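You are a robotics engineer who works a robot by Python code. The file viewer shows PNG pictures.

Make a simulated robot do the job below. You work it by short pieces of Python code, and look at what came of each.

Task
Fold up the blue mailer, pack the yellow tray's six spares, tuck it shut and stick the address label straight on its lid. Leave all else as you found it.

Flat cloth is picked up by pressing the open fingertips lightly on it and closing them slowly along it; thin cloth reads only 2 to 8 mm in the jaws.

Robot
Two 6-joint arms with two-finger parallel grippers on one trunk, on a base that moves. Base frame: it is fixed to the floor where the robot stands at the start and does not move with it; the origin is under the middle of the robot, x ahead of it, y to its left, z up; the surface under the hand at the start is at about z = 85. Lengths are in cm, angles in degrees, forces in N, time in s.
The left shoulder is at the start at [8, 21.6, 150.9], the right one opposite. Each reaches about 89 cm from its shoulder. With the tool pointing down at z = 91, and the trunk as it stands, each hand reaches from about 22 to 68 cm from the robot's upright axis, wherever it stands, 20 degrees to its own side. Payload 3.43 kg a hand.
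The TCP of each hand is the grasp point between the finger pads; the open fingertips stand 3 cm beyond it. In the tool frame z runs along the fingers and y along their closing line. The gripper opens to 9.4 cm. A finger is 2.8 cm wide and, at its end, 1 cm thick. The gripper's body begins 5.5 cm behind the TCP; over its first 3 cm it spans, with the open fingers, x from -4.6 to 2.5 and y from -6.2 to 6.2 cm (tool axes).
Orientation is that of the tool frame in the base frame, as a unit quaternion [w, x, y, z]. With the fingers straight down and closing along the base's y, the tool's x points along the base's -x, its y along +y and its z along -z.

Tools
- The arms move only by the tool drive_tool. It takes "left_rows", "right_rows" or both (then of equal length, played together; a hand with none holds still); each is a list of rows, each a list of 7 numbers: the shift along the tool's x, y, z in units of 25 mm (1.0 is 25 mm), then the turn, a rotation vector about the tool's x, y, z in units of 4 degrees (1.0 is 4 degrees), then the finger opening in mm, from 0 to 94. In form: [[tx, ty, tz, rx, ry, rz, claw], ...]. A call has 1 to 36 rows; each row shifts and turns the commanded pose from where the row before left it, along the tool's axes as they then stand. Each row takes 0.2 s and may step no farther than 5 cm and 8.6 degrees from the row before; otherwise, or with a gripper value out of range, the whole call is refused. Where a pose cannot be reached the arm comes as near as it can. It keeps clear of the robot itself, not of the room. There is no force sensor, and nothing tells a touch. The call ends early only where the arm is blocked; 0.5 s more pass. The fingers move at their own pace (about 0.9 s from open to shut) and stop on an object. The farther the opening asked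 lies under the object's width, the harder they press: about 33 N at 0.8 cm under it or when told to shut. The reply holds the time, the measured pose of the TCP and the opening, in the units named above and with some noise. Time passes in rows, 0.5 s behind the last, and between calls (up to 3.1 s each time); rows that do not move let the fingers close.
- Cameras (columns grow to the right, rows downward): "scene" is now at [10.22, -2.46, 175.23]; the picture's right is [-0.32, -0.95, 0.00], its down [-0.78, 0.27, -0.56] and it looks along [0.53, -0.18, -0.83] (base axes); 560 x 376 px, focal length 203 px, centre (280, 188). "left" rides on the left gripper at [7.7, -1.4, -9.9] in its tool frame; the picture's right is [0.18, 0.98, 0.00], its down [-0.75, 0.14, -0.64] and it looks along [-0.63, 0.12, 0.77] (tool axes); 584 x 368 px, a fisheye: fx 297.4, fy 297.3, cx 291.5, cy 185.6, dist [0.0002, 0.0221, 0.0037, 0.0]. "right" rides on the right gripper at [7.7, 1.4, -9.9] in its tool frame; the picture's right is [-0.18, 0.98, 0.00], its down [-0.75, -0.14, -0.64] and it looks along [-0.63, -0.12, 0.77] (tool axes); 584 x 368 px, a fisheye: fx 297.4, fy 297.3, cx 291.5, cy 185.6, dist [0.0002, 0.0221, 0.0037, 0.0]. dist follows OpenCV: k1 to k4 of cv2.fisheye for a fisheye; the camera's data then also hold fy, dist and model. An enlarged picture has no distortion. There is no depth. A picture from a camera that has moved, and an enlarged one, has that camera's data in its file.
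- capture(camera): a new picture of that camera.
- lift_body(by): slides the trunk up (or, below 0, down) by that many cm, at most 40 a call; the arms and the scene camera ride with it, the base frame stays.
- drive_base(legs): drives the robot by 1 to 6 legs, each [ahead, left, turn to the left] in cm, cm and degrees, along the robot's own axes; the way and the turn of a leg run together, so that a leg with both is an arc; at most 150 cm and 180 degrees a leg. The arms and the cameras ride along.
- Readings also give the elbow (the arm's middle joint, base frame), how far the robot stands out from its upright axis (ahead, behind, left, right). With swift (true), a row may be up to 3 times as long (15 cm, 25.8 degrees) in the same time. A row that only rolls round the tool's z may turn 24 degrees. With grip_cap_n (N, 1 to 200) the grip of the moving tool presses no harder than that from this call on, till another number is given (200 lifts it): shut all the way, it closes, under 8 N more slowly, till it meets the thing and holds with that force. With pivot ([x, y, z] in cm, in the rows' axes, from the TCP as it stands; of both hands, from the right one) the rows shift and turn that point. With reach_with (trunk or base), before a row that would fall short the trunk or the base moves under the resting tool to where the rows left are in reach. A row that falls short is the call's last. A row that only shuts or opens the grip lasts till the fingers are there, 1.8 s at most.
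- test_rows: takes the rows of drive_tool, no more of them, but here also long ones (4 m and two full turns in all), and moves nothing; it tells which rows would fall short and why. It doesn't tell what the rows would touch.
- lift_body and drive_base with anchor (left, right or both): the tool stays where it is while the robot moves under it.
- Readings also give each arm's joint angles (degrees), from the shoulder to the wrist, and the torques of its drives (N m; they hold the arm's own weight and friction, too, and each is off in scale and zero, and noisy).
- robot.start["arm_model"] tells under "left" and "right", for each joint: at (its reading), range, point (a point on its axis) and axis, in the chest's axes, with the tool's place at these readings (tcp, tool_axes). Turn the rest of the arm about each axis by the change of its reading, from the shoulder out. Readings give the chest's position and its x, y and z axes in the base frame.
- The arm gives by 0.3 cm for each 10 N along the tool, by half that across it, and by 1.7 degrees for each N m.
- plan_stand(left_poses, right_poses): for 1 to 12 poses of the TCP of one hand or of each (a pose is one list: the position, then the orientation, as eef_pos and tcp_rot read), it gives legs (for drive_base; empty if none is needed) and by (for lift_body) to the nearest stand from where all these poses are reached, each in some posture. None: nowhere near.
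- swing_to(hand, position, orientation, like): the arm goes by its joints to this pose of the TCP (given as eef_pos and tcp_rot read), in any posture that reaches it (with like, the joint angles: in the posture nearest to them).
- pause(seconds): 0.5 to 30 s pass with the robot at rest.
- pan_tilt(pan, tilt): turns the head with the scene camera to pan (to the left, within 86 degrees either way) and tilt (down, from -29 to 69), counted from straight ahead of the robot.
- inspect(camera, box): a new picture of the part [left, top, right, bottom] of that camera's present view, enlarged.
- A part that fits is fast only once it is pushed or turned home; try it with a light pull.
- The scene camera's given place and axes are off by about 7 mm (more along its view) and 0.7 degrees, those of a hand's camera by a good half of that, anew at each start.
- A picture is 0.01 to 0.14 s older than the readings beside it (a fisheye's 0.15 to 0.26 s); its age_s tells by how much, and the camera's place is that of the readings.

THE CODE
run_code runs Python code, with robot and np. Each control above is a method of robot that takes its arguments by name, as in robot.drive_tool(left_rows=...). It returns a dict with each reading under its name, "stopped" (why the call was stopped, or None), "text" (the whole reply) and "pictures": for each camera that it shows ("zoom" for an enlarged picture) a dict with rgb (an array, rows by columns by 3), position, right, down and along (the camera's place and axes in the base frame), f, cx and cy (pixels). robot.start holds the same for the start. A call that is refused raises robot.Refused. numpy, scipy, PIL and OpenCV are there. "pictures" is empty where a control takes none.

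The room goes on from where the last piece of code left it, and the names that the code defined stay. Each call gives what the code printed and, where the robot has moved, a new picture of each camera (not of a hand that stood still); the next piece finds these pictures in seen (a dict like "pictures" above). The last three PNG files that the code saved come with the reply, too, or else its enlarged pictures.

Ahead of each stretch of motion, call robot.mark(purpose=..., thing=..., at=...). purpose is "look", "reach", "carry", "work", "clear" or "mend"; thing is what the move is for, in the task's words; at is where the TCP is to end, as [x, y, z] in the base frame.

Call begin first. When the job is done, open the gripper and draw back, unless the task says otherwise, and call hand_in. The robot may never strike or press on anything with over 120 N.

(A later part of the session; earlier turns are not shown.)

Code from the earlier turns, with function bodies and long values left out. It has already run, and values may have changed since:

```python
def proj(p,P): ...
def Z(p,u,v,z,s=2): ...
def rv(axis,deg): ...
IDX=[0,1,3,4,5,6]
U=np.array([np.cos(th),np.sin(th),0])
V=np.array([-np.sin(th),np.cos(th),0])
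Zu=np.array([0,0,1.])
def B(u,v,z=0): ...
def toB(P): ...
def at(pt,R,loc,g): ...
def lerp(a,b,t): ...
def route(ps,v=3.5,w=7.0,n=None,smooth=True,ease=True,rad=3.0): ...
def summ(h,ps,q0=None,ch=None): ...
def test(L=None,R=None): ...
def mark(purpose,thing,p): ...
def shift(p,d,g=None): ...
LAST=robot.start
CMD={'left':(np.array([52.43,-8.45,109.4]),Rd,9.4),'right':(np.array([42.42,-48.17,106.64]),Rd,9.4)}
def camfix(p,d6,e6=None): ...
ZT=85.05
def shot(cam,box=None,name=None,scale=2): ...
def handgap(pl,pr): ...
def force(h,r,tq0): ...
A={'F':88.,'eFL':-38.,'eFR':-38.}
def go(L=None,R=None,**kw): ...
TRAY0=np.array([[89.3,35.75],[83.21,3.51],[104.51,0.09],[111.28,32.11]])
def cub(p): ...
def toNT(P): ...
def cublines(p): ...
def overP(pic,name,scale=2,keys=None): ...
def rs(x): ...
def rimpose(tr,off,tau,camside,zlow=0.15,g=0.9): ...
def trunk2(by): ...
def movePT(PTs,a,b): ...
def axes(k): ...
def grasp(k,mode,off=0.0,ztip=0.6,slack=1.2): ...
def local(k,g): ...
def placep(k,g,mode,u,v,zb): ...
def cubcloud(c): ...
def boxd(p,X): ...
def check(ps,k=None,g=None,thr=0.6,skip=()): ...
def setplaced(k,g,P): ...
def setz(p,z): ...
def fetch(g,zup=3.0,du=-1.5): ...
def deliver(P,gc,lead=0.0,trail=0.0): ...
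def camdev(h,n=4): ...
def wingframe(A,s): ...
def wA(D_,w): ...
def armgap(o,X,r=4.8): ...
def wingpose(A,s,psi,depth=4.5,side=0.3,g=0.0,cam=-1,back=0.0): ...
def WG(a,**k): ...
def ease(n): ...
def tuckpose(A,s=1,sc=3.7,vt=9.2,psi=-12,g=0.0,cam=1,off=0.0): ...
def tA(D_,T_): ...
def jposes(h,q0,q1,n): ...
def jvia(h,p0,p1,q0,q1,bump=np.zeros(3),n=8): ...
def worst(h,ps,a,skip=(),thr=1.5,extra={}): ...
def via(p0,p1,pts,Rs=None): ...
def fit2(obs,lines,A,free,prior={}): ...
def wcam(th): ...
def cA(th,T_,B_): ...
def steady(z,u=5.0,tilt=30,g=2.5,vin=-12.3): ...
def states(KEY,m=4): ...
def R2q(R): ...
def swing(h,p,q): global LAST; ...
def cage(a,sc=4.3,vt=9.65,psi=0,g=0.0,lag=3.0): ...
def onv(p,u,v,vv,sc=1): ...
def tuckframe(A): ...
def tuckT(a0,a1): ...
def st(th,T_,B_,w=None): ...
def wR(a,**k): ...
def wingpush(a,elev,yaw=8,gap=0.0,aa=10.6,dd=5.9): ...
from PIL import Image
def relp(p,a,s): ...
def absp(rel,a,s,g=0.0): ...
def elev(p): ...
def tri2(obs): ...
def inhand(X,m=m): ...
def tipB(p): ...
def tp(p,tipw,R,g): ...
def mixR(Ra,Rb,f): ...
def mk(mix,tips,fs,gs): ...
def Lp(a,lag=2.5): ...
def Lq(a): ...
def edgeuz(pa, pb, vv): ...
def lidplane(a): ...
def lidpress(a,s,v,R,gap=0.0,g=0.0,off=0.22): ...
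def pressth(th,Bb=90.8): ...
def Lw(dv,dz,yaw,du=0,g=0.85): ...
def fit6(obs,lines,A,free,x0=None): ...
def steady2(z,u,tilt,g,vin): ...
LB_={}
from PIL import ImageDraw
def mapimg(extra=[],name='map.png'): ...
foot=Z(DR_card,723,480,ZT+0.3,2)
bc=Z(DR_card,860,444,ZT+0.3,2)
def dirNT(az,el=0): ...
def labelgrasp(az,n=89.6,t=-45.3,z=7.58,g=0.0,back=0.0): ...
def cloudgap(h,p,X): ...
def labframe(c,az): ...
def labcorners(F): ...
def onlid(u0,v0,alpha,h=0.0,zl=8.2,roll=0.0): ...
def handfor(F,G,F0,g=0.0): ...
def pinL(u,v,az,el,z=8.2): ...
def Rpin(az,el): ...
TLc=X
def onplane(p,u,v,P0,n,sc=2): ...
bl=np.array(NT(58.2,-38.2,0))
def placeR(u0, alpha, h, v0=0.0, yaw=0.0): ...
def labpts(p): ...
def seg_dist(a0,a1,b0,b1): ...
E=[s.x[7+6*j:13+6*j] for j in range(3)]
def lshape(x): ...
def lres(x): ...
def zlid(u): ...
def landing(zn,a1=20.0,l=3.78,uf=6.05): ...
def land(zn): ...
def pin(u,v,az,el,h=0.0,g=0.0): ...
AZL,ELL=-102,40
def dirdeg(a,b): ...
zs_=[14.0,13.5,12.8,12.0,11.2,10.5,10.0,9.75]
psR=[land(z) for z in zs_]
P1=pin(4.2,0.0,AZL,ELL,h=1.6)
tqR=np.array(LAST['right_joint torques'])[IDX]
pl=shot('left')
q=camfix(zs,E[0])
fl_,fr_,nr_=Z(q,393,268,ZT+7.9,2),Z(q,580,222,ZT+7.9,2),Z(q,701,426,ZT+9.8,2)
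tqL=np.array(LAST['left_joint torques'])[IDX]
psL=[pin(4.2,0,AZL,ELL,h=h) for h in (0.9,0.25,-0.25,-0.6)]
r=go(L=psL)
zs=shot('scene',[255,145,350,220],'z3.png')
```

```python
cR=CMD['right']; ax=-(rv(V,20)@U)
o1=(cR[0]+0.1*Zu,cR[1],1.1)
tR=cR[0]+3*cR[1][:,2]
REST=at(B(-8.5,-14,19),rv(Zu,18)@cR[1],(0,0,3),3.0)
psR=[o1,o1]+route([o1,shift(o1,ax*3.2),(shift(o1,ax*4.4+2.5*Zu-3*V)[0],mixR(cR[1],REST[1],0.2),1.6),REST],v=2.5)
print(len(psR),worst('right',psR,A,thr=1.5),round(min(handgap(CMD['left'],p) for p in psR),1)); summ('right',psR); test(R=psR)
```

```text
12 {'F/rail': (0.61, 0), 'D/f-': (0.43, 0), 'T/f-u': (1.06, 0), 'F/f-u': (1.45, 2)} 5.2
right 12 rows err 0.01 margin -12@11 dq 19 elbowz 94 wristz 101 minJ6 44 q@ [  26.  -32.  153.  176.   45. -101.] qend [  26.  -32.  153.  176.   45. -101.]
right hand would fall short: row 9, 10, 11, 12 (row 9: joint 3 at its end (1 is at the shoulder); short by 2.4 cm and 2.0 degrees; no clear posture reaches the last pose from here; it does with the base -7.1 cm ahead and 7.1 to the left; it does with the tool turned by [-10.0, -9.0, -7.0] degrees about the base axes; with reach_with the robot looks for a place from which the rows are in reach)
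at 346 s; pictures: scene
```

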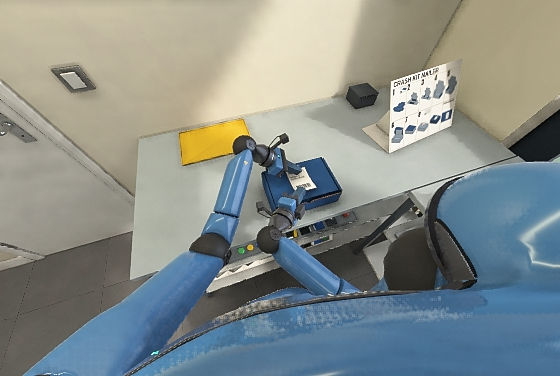

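```python
REST=at(B(-5,-22,15),cR[1],(0,0,3),3.0)
w=at(B(-7.6,-4,14.2),cR[1],(0,0,3),1.8)
psR=[o1,o1]+route([o1,shift(o1,ax*3.2),shift(o1,ax*3.8+1.6*Zu-1.0*V),w,REST],v=2.8)
print(len(psR),worst('right',psR[2:],A,thr=2),round(min(handgap(CMD['left'],p) for p in psR),1),[tipB(p).tolist() for p in psR[2:7]]); summ('right',psR); test(R=psR)
```

```text
14 {'F/f-u': (1.45, 0), 'D/f-': (0.78, 0), 'T/f-u': (1.06, 0), 'T/f-': (1.92, 1)} 5.2 [[-5.0, 1.3, 10.0], [-7.0, 1.0, 11.1], [-7.6, -0.7, 12.8], [-7.5, -3.2, 13.7], [-7.3, -5.7, 14.1]]
right 14 rows err 0.00 margin 6@9 dq 8 elbowz 94 wristz 101 minJ6 48 q@ [ -1. -25. 141. 125.  61. -54.] qend [ 23. -20. 138. 148.  48. -75.]
every row is in reach
at 346 s; pictures: scene
```

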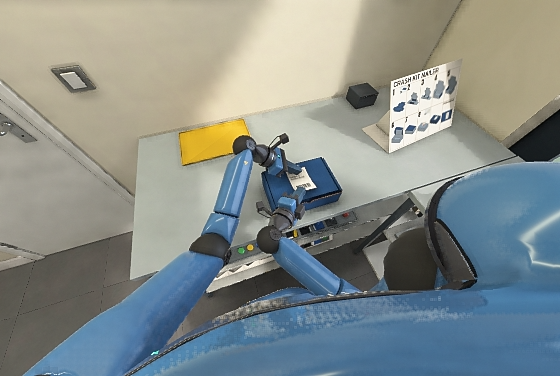

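```python
mark('clear','address label',REST[0])
ps1=[o1,o1]+[shift(o1,ax*d) for d in (0.6,1.6,2.6,3.3)]
r=go(R=ps1)
zs=shot('scene',[255,145,350,220],'z3.png')
zr=shot('right',[190,0,390,190],'z2.png')
```

```text
right B [-9.38  3.12 11.47] dev [-0.19 -0.22 -0.08] rot 0.3 open 1.15 tq [ 0.14  2.92  7.74 -1.22 -0.28  0.04]
at 348 s; pictures: scene, right, z3.png, z2.png
```

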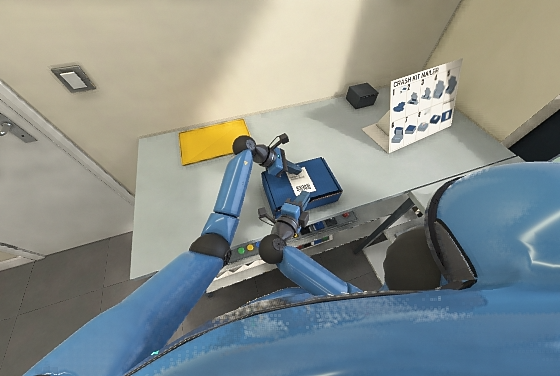

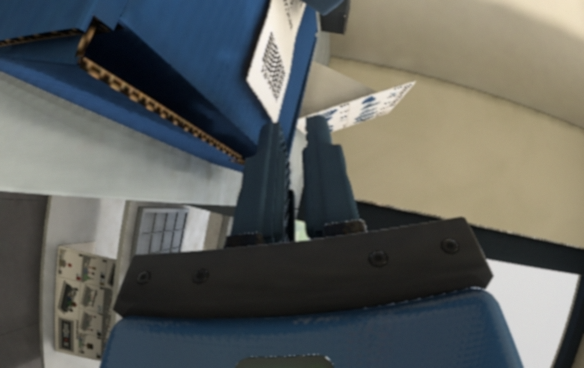

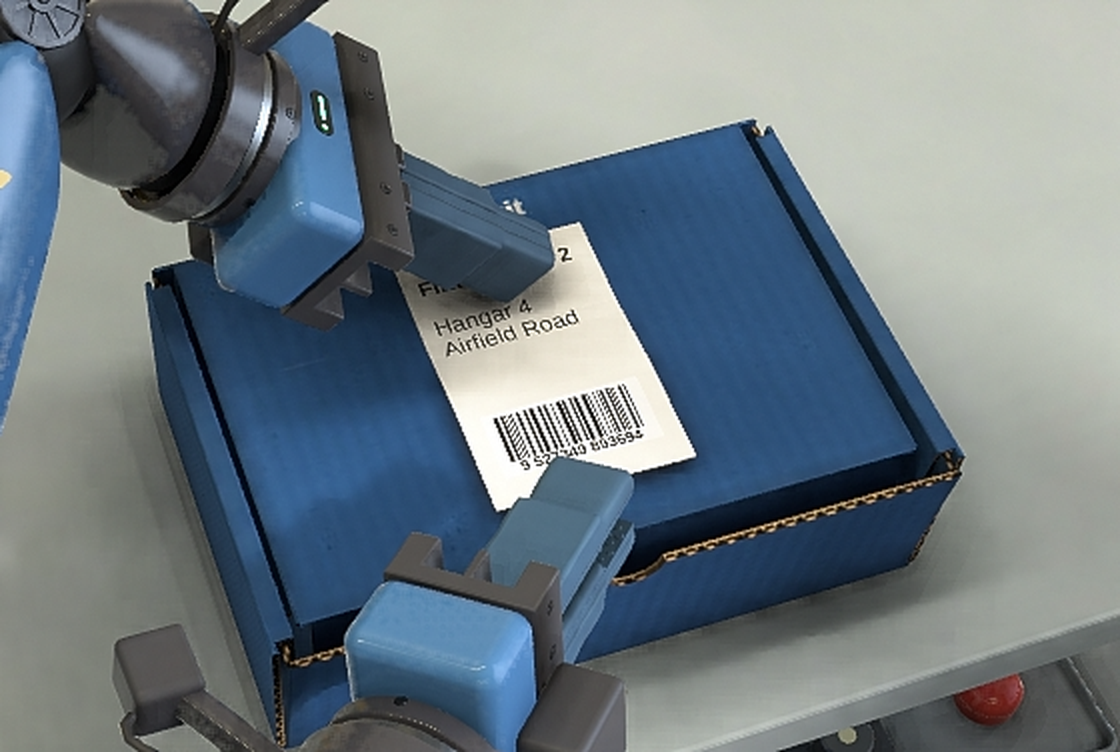

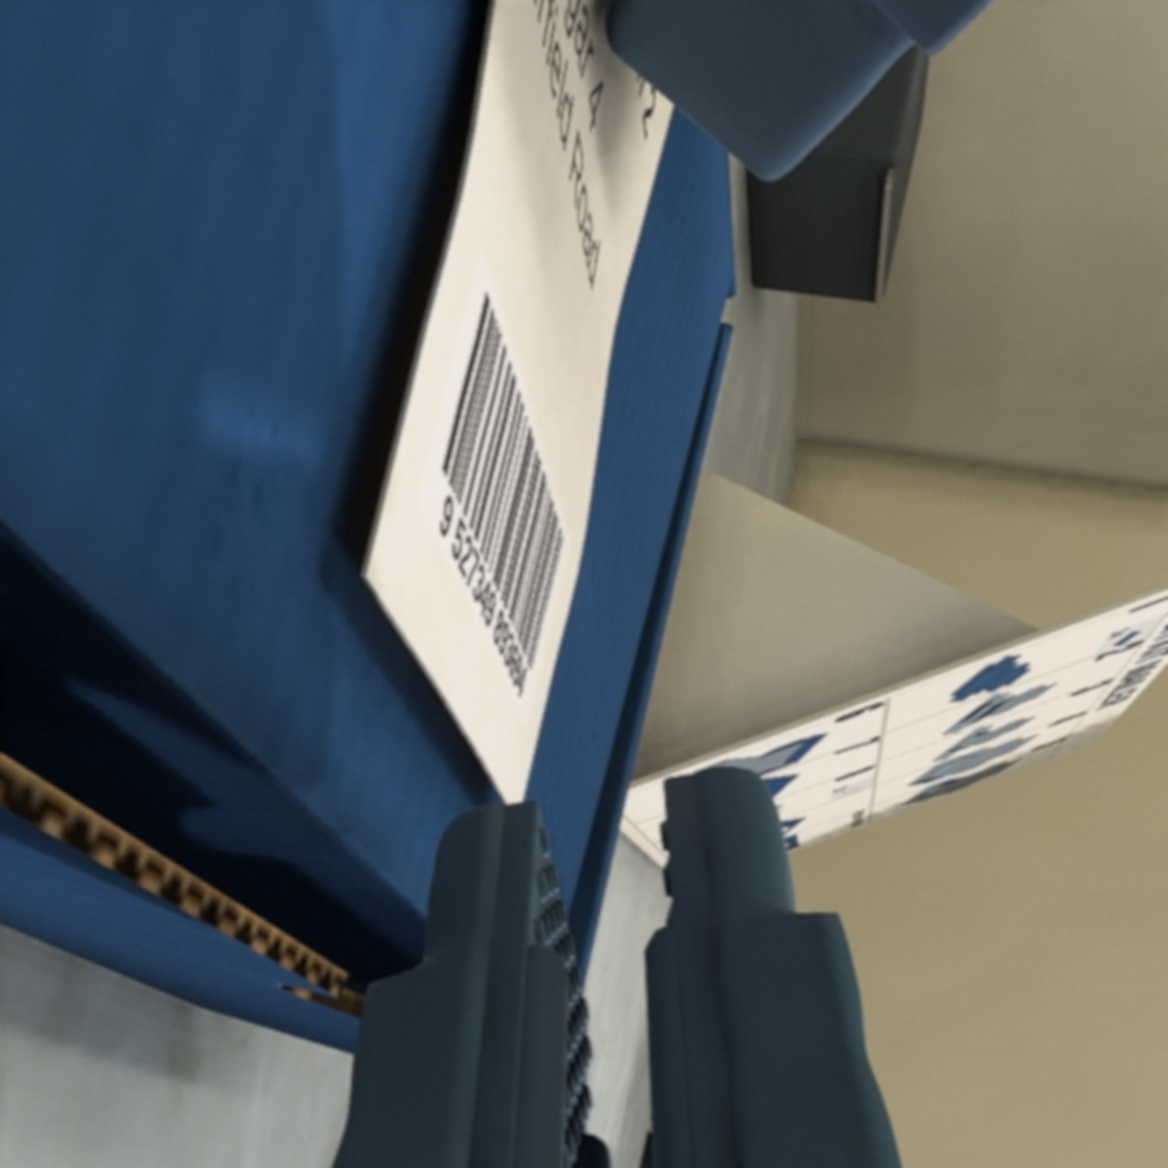

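```python
cR=CMD['right']
psR=route([cR,shift(o1,ax*3.9+1.8*Zu-1.2*V),w,REST],v=3.2)
def dab(u0,u1,h1=-0.6,v0=0,v1=0):
    return [pin(u0,v0,AZL,ELL,h=0.3),pin(u0*0.75+u1*0.25,v0*.75+v1*.25,AZL,ELL,h=1.3),pin(u0*0.25+u1*0.75,v0*.25+v1*.75,AZL,ELL,h=1.6),pin(u1,v1,AZL,ELL,h=1.0),pin(u1,v1,AZL,ELL,h=0.25),pin(u1,v1,AZL,ELL,h=-0.3),pin(u1,v1,AZL,ELL,h=h1)]
d1=dab(4.2,0.45)
psL=[CMD['left']]*(len(psR)-len(d1))+d1
print(len(psR),[round(handgap(a_,b_),1) for a_,b_ in zip(psL,psR)],worst('right',psR,A,thr=2)); test(L=psL,R=psR)
mark('work','address label, pressed on the lid',psL[-1][0])
r=go(L=psL,R=psR); print(force('left',r,tqL))
zs=shot('scene',[255,145,350,220],'z3.png'); pl=shot('left')
```

```text
10 [7.2, 8.1, 8.6, 7.3, 5.5, 3.6, 4.8, 6.8, 8.3, 8.9] {}
every row is in reach
left B [ 0.67  1.36 10.77] dev [-0.05 -0.02  0.61] rot 1.1 open 0.01 tq [-2.58 13.49  4.82 -0.38  0.16  0.11]
right B [ -7.03 -20.01  15.65] dev [-0.   -0.09 -0.09] rot 0.5 open 2.92 tq [-0.37  2.69  8.77 -0.53 -0.87  0.08]
[ 0.6  -1.65 -9.06]
at 350 s; pictures: scene, right, left, z3.png
```

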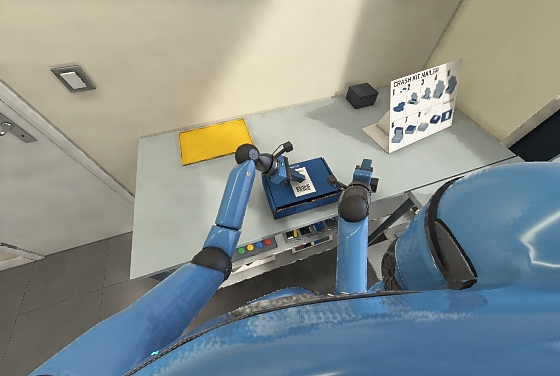

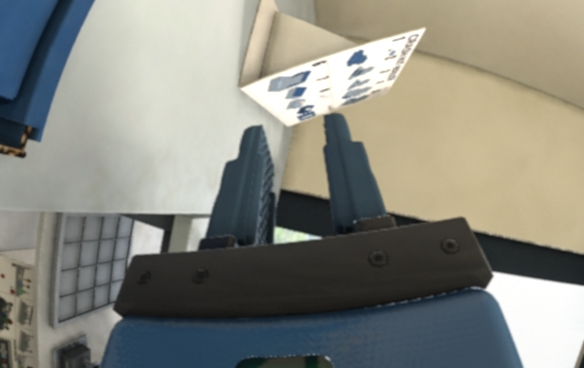

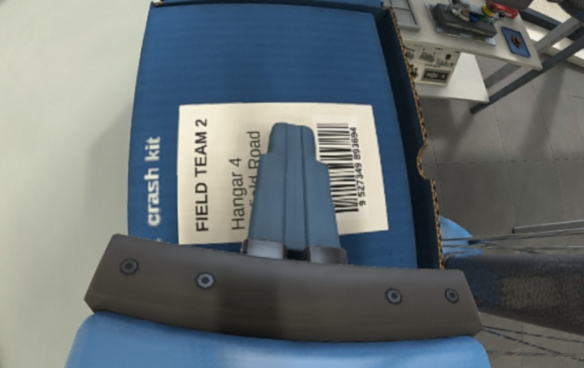

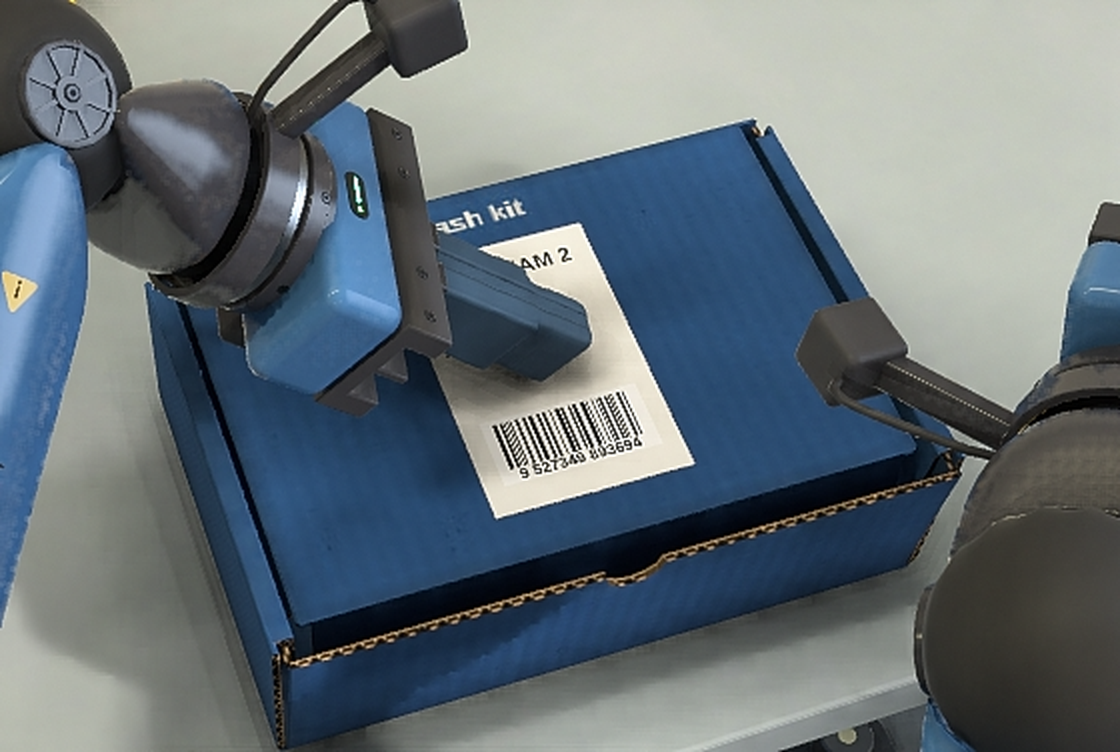

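```python
psL=dab(0.45,-3.3,h1=-0.75)
print(worst('left',psL,A,skip=('D',),thr=2),min(handgap(p,CMD['right']) for p in psL))
mark('work','address label, pressed on the lid',psL[-1][0])
r=go(L=psL); print(force('left',r,tqL))
zs=shot('scene',[255,145,350,220],'z3.png'); pl=shot('left')
```

```text
{} 6.184443499698054
left B [-3.2   1.44 10.75] dev [-0.17  0.07  0.82] rot 1.2 open 0.01 tq [-1.86 10.43  2.67 -0.75  0.5   0.09]
[  0.66  -2.32 -13.29]
at 352 s; pictures: scene, left, z3.png
```

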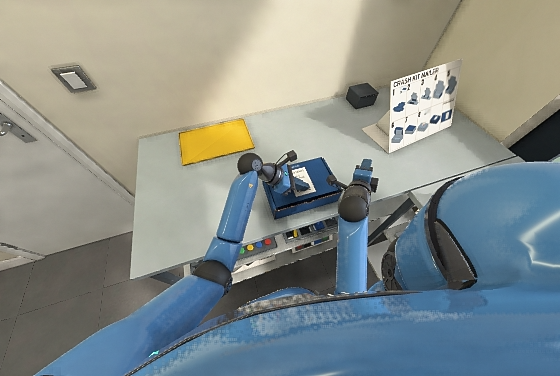

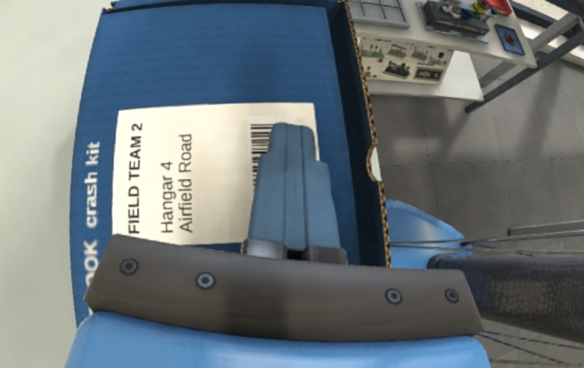

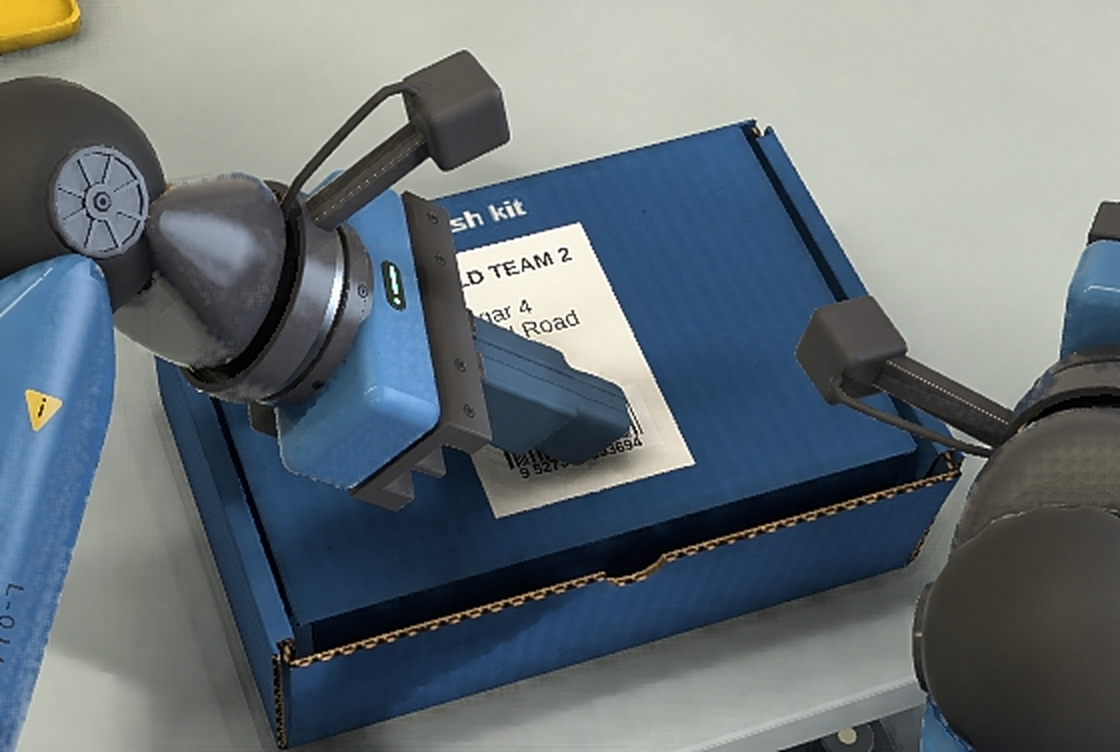

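```python
zs0=zs
psL=[pin(-3.3,0,AZL,ELL,h=-0.4),pin(-3.3,0,AZL,ELL,h=-0.18),pin(-3.0,0,AZL,ELL,h=-0.18),pin(-2.6,0,AZL,ELL,h=-0.18)]
mark('work','address label, checked by a light rub',psL[-1][0])
r=go(L=psL); print(force('left',r,tqL))
cL=CMD['left']
OUT=at(B(2,20,19),Rpin(-70,25),(0,0,3),5.0)
ps=route([cL,shift(cL,2.5*Zu+0.8*V),(lerp(cL,OUT,0.45)[0]+2*Zu,mixR(cL[1],OUT[1],0.4),2.0),OUT],v=3.5)
print(worst('left',ps[1:],A,thr=2)); summ('left',ps); test(L=ps)
zs=shot('scene',[255,145,350,220],'z3.png')
```

```text
left B [-2.27  1.34 10.73] dev [ 0.06 -0.03  0.22] rot 1.0 open 0.01 tq [-1.94 14.75  6.09  0.52 -0.33  0.07]
[ 0.57 -2.09 -4.83]
{}
left 9 rows err 0.00 margin 22@2 dq 6 elbowz 95 wristz 110 minJ6 88 q@ [ -30.   24.  100. -133.   93.  -50.] qend [ -10.   11.  123. -128.   88.  -39.]
every row is in reach
at 353 s; pictures: scene, left, z3.png
```

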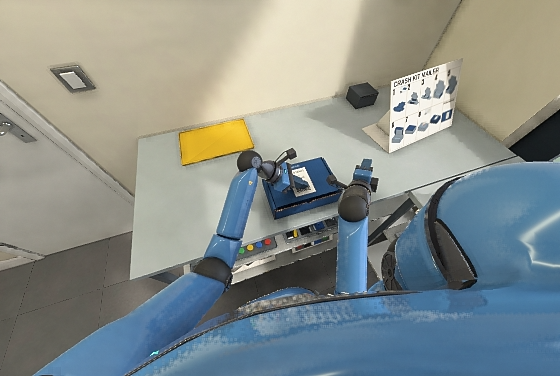

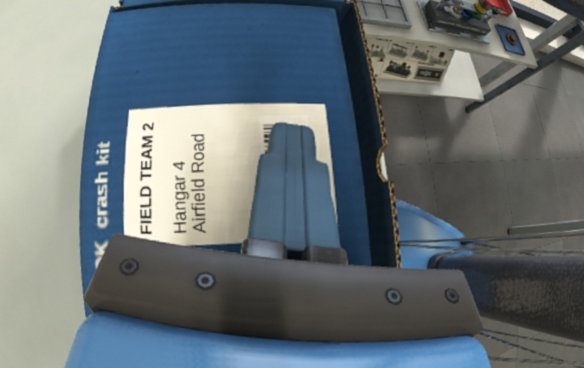

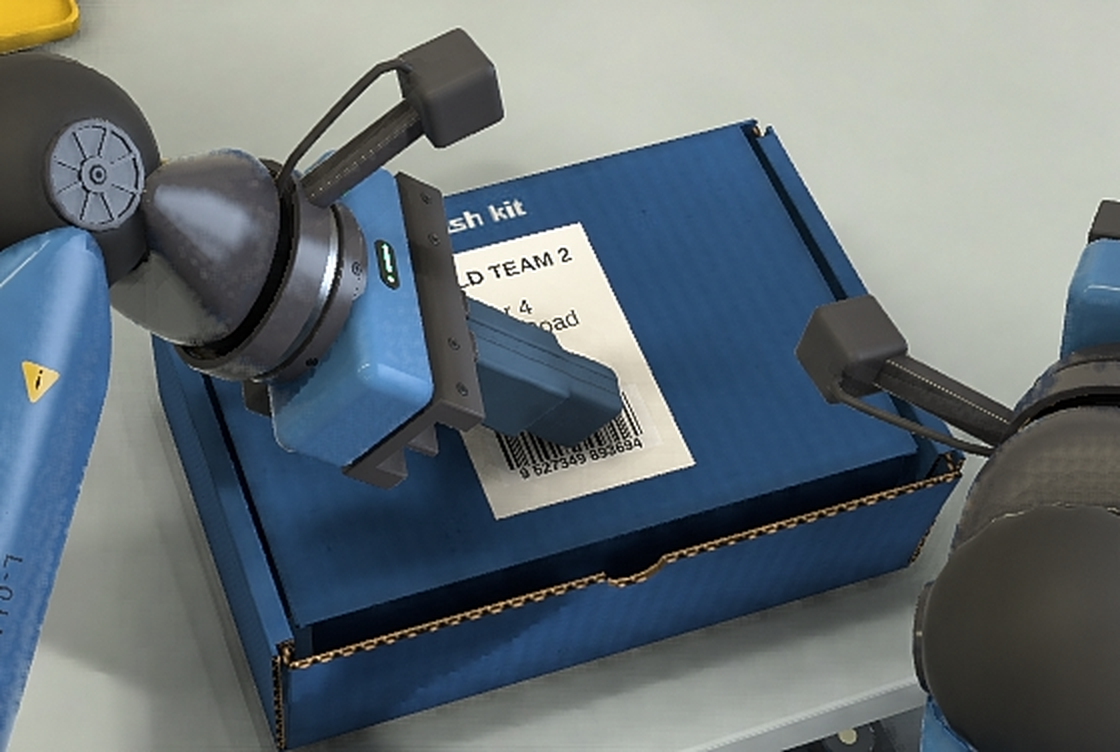

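```python
stroke=[pin(u,0,AZL,ELL,h=-0.45) for u in (-2.3,-1.2,0.3,1.8,3.3,4.5,5.1)]
mark('work','address label, smoothed',stroke[-1][0])
r=go(L=stroke); print(force('left',r,tqL))
cL=CMD['left']
ps=route([cL,shift(cL,2.5*Zu+0.8*V),(lerp(cL,OUT,0.45)[0]+2*Zu,mixR(cL[1],OUT[1],0.4),2.0),OUT],v=3.5)
mark('clear','mailer',OUT[0])
r=go(L=ps,grip_cap_n=200)
zs=shot('scene',[255,145,350,220],'z3.png'); pl=shot('left')
```

```text
left B [ 5.28  1.36 11.01] dev [-0.08 -0.01  0.6 ] rot 1.3 open 0.01 tq [-1.83 13.51  4.75 -0.63  0.14  0.16]
[ 0.89 -0.08 -8.96]
left B [ 0.93 22.82 20.14] dev [-0.09  0.28 -0.13] rot 0.8 open 5.0 tq [-2.89 12.26  7.03  0.77 -0.89  0.11]
at 357 s; pictures: scene, left, z3.png
```

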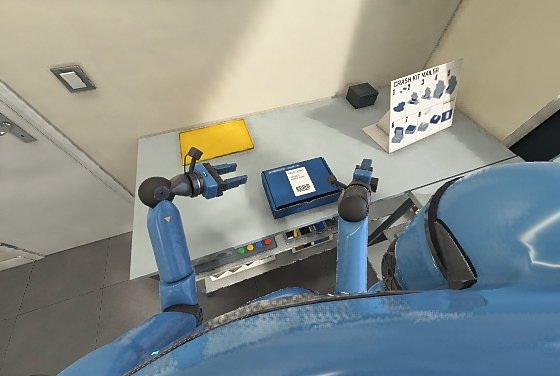

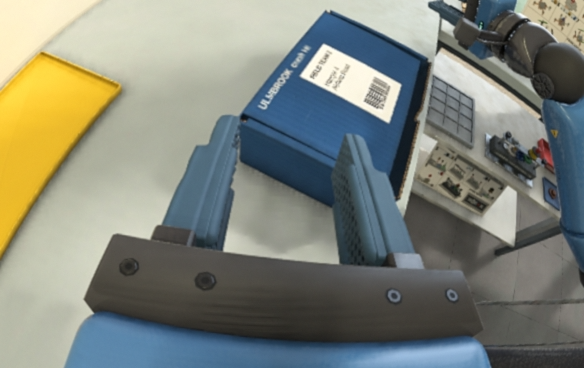

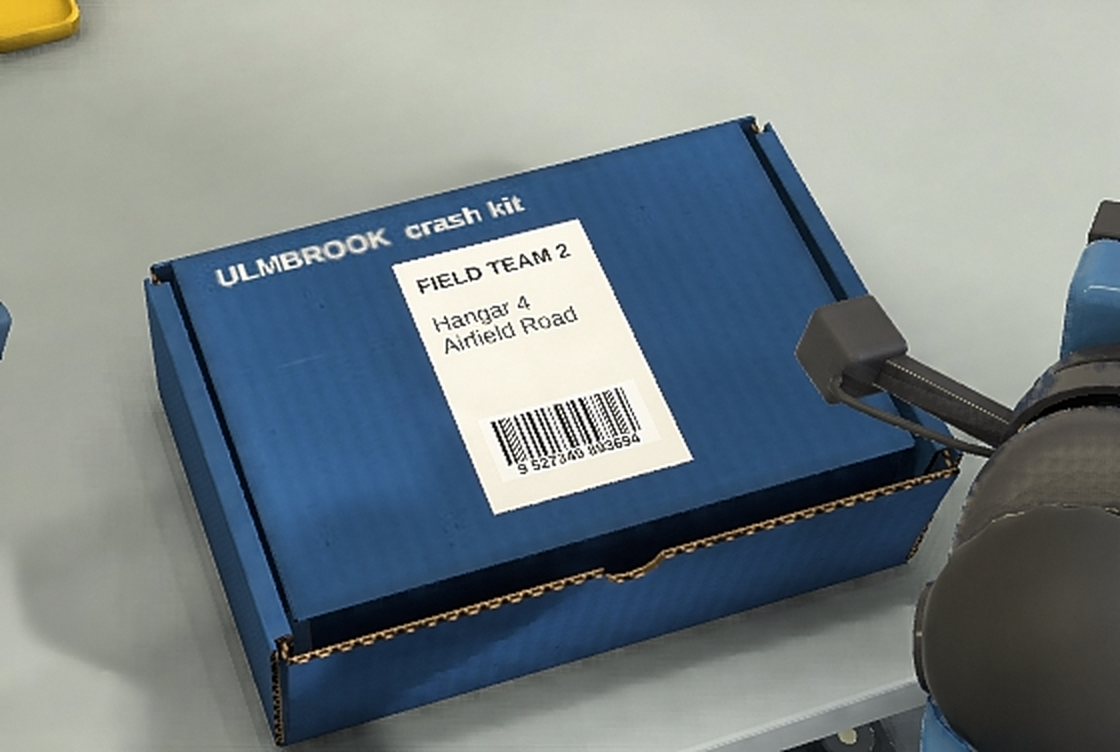

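```python
q=camfix(zs,E[0])
P4=[Z(q,u,v,ZT+z,2) for u,v,z in [(392,265,7.92),(580,219,7.92),(693,460,7.68),(495,514,7.68)]]
print([toB(p).round(2).tolist() for p in P4])
h0,h1=Z(q,174,262,ZT+7.95,2),Z(q,743,119,ZT+7.95,2); f0,f1=Z(q,296,620,ZT+7.6,2),Z(q,913,447,ZT+7.6,2)
print('label far/near',dirdeg(P4[0],P4[1]),dirdeg(P4[3],P4[2]),'lid hinge/front',dirdeg(h0,h1),dirdeg(f0,f1),[toB(p).round(2).tolist() for p in (h0,h1,f0,f1)])
zl=shot('left',[225,0,445,215],'z1.png')
zw=shot('scene',[165,50,475,215],'z2.png')
im=Image.open('z2.png'); d=ImageDraw.Draw(im)
for X in [TLc,bl,bc,foot,LB_['footFL'],LB_['footBL']]:
    u,v=proj(zw,np.array(X)[None])[0]*2; d.ellipse([u-3,v-3,u+3,v+3],outline='red')
im.save('z2.png')
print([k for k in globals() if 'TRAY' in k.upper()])
```

```text
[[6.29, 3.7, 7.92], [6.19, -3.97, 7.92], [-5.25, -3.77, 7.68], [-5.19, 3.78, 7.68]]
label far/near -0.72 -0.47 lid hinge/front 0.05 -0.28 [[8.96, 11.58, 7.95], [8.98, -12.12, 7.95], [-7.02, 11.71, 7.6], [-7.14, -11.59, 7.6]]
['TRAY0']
at 357 s; pictures: z1.png, z2.png
```

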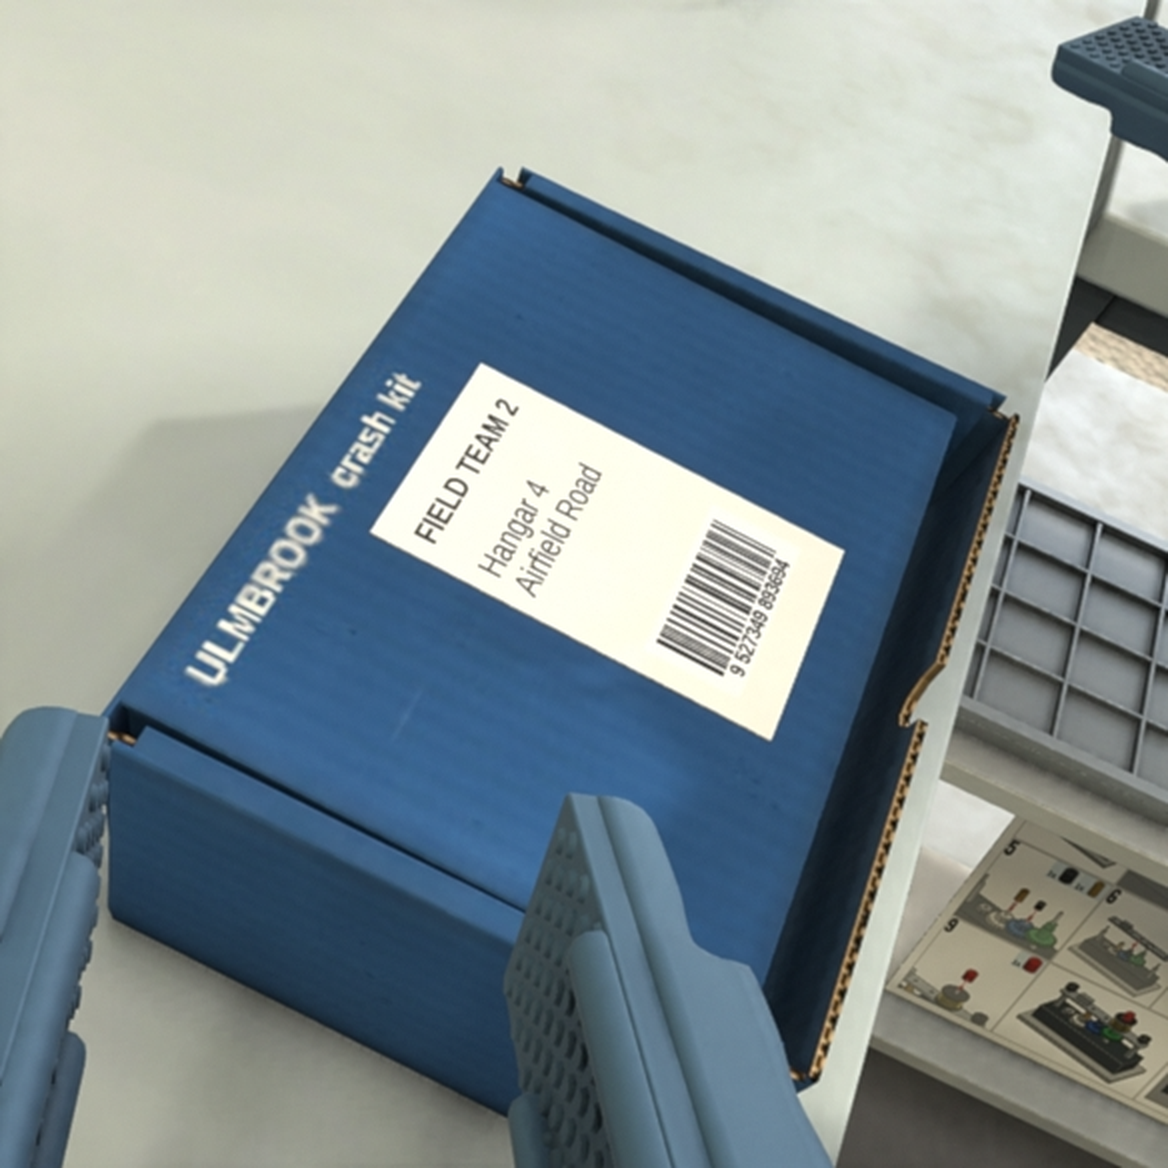

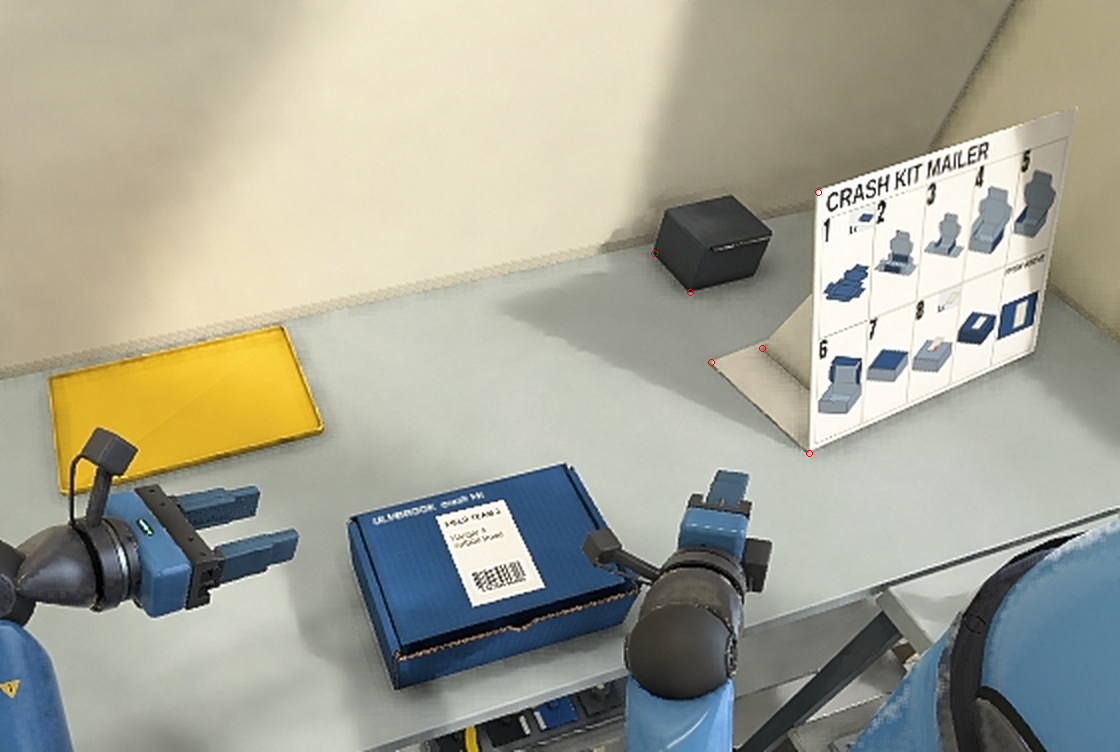

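```python
mark('clear','mailer',CMD['right'][0]+15*Zu)
trunk2(15)
zw=shot('scene',[165,80,475,245],'z2.png')
print(TRAY0)
zt=shot('scene',[175,125,265,195],'z1.png')
zs=shot('scene',[255,170,340,240],'z3.png')
```

```text
None [9.86, 32.09, -10.5] [9.65, 32.26, 144.2]
left B [ 1.07 22.66 34.98] dev [ 0.08  0.06 -0.03] rot 0.7 open 5.0 tq [-2.1  12.24  6.97  0.81 -0.79  0.21]
right B [ -6.92 -20.02  30.63] dev [ 0.13 -0.17  0.15] rot 0.5 open 2.92 tq [ 0.03  3.34  8.83 -0.4  -0.86  0.03]
[[ 89.3   35.75]
 [ 83.21   3.51]
 [104.51   0.09]
 [111.28  32.11]]
at 360 s; pictures: scene, right, left, z2.png, z1.png, z3.png
```

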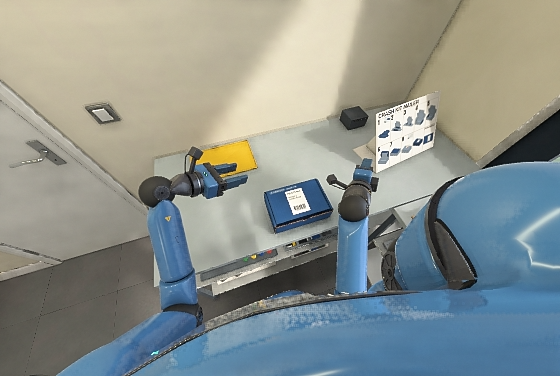

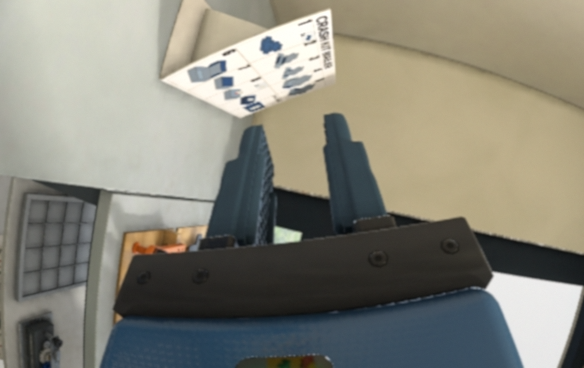

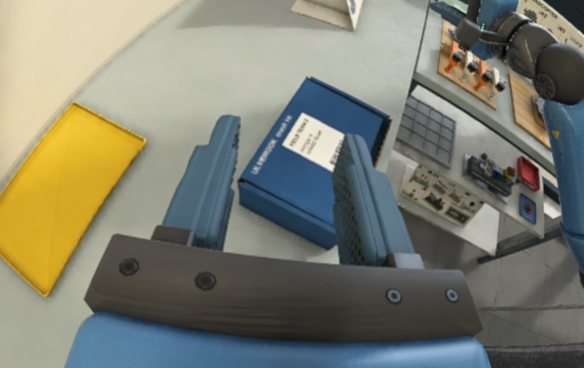

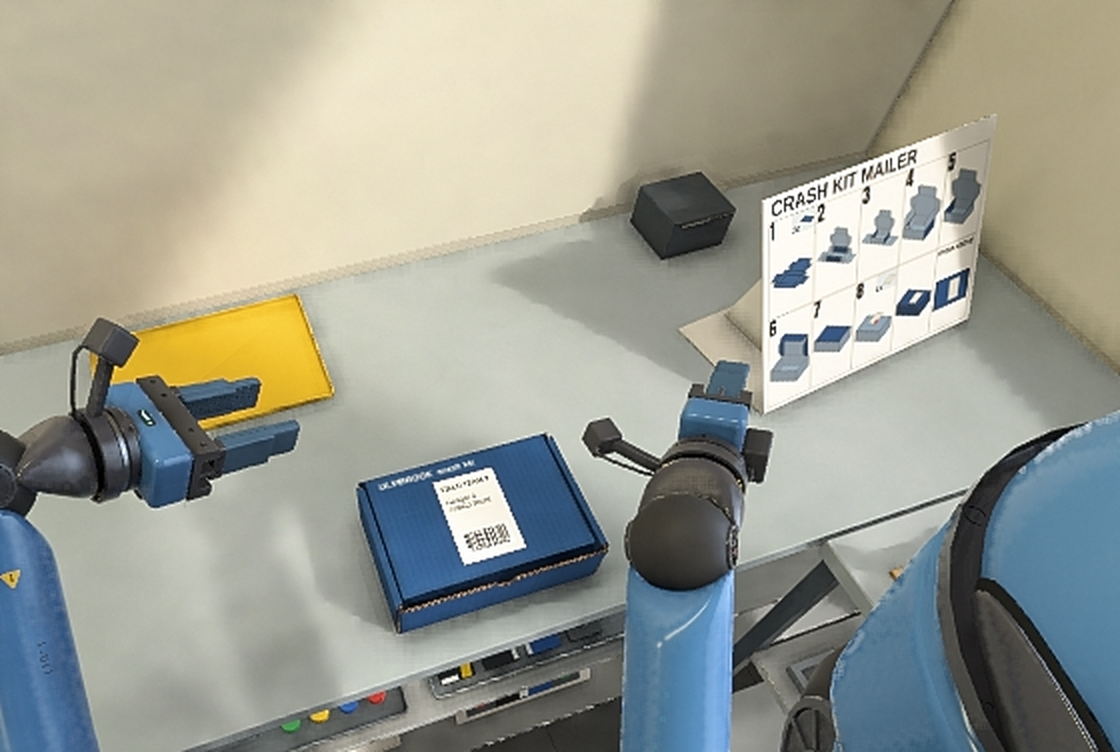

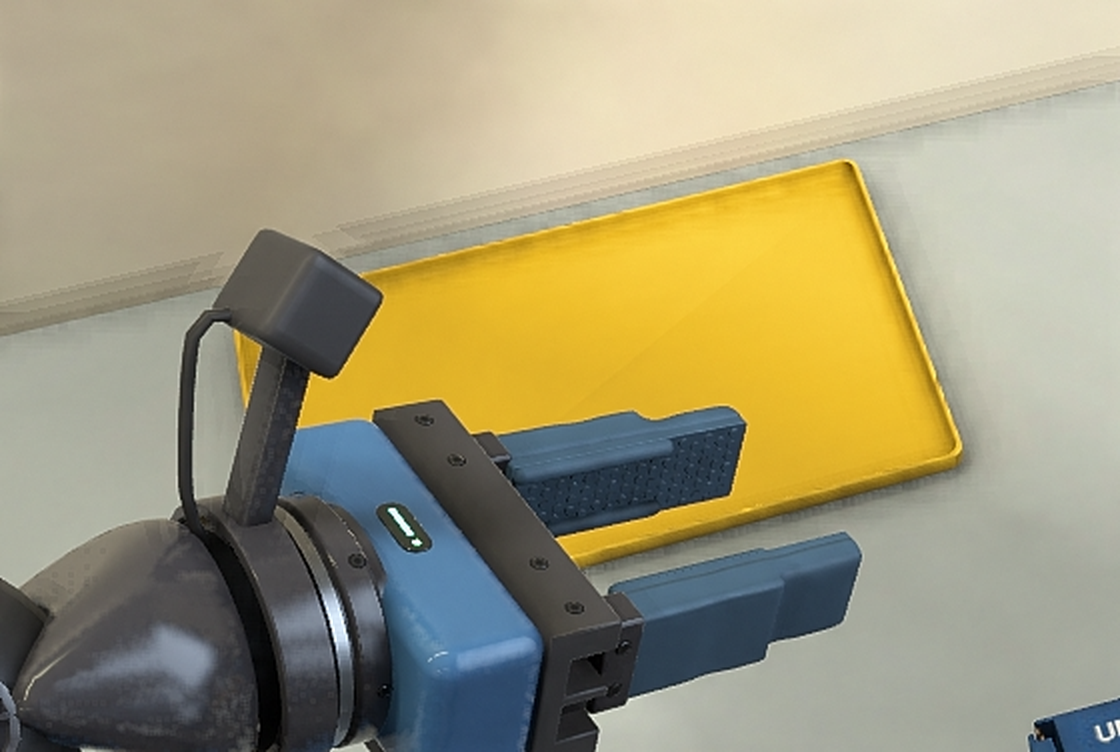

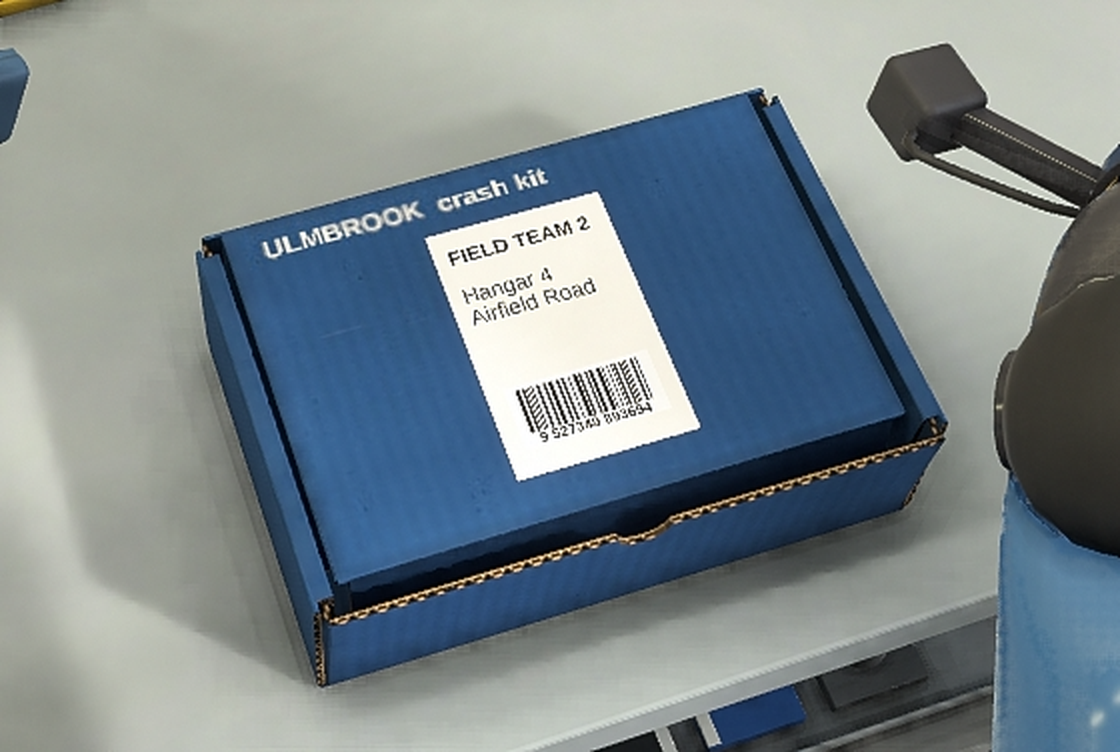

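```python
print([Z(zt,u,v,ZT+1.2,2)[:2].round(1).tolist() for u,v in [(963,452),(854,159)]],TRAY0[1:3].tolist())
```

```text
[[83.4, 4.1], [104.4, 0.2]] [[83.21, 3.51], [104.51, 0.09]]
at 360 s; pictures: none, as the robot has not moved
```

Request:
hand_in()

```text
Handed in.
```

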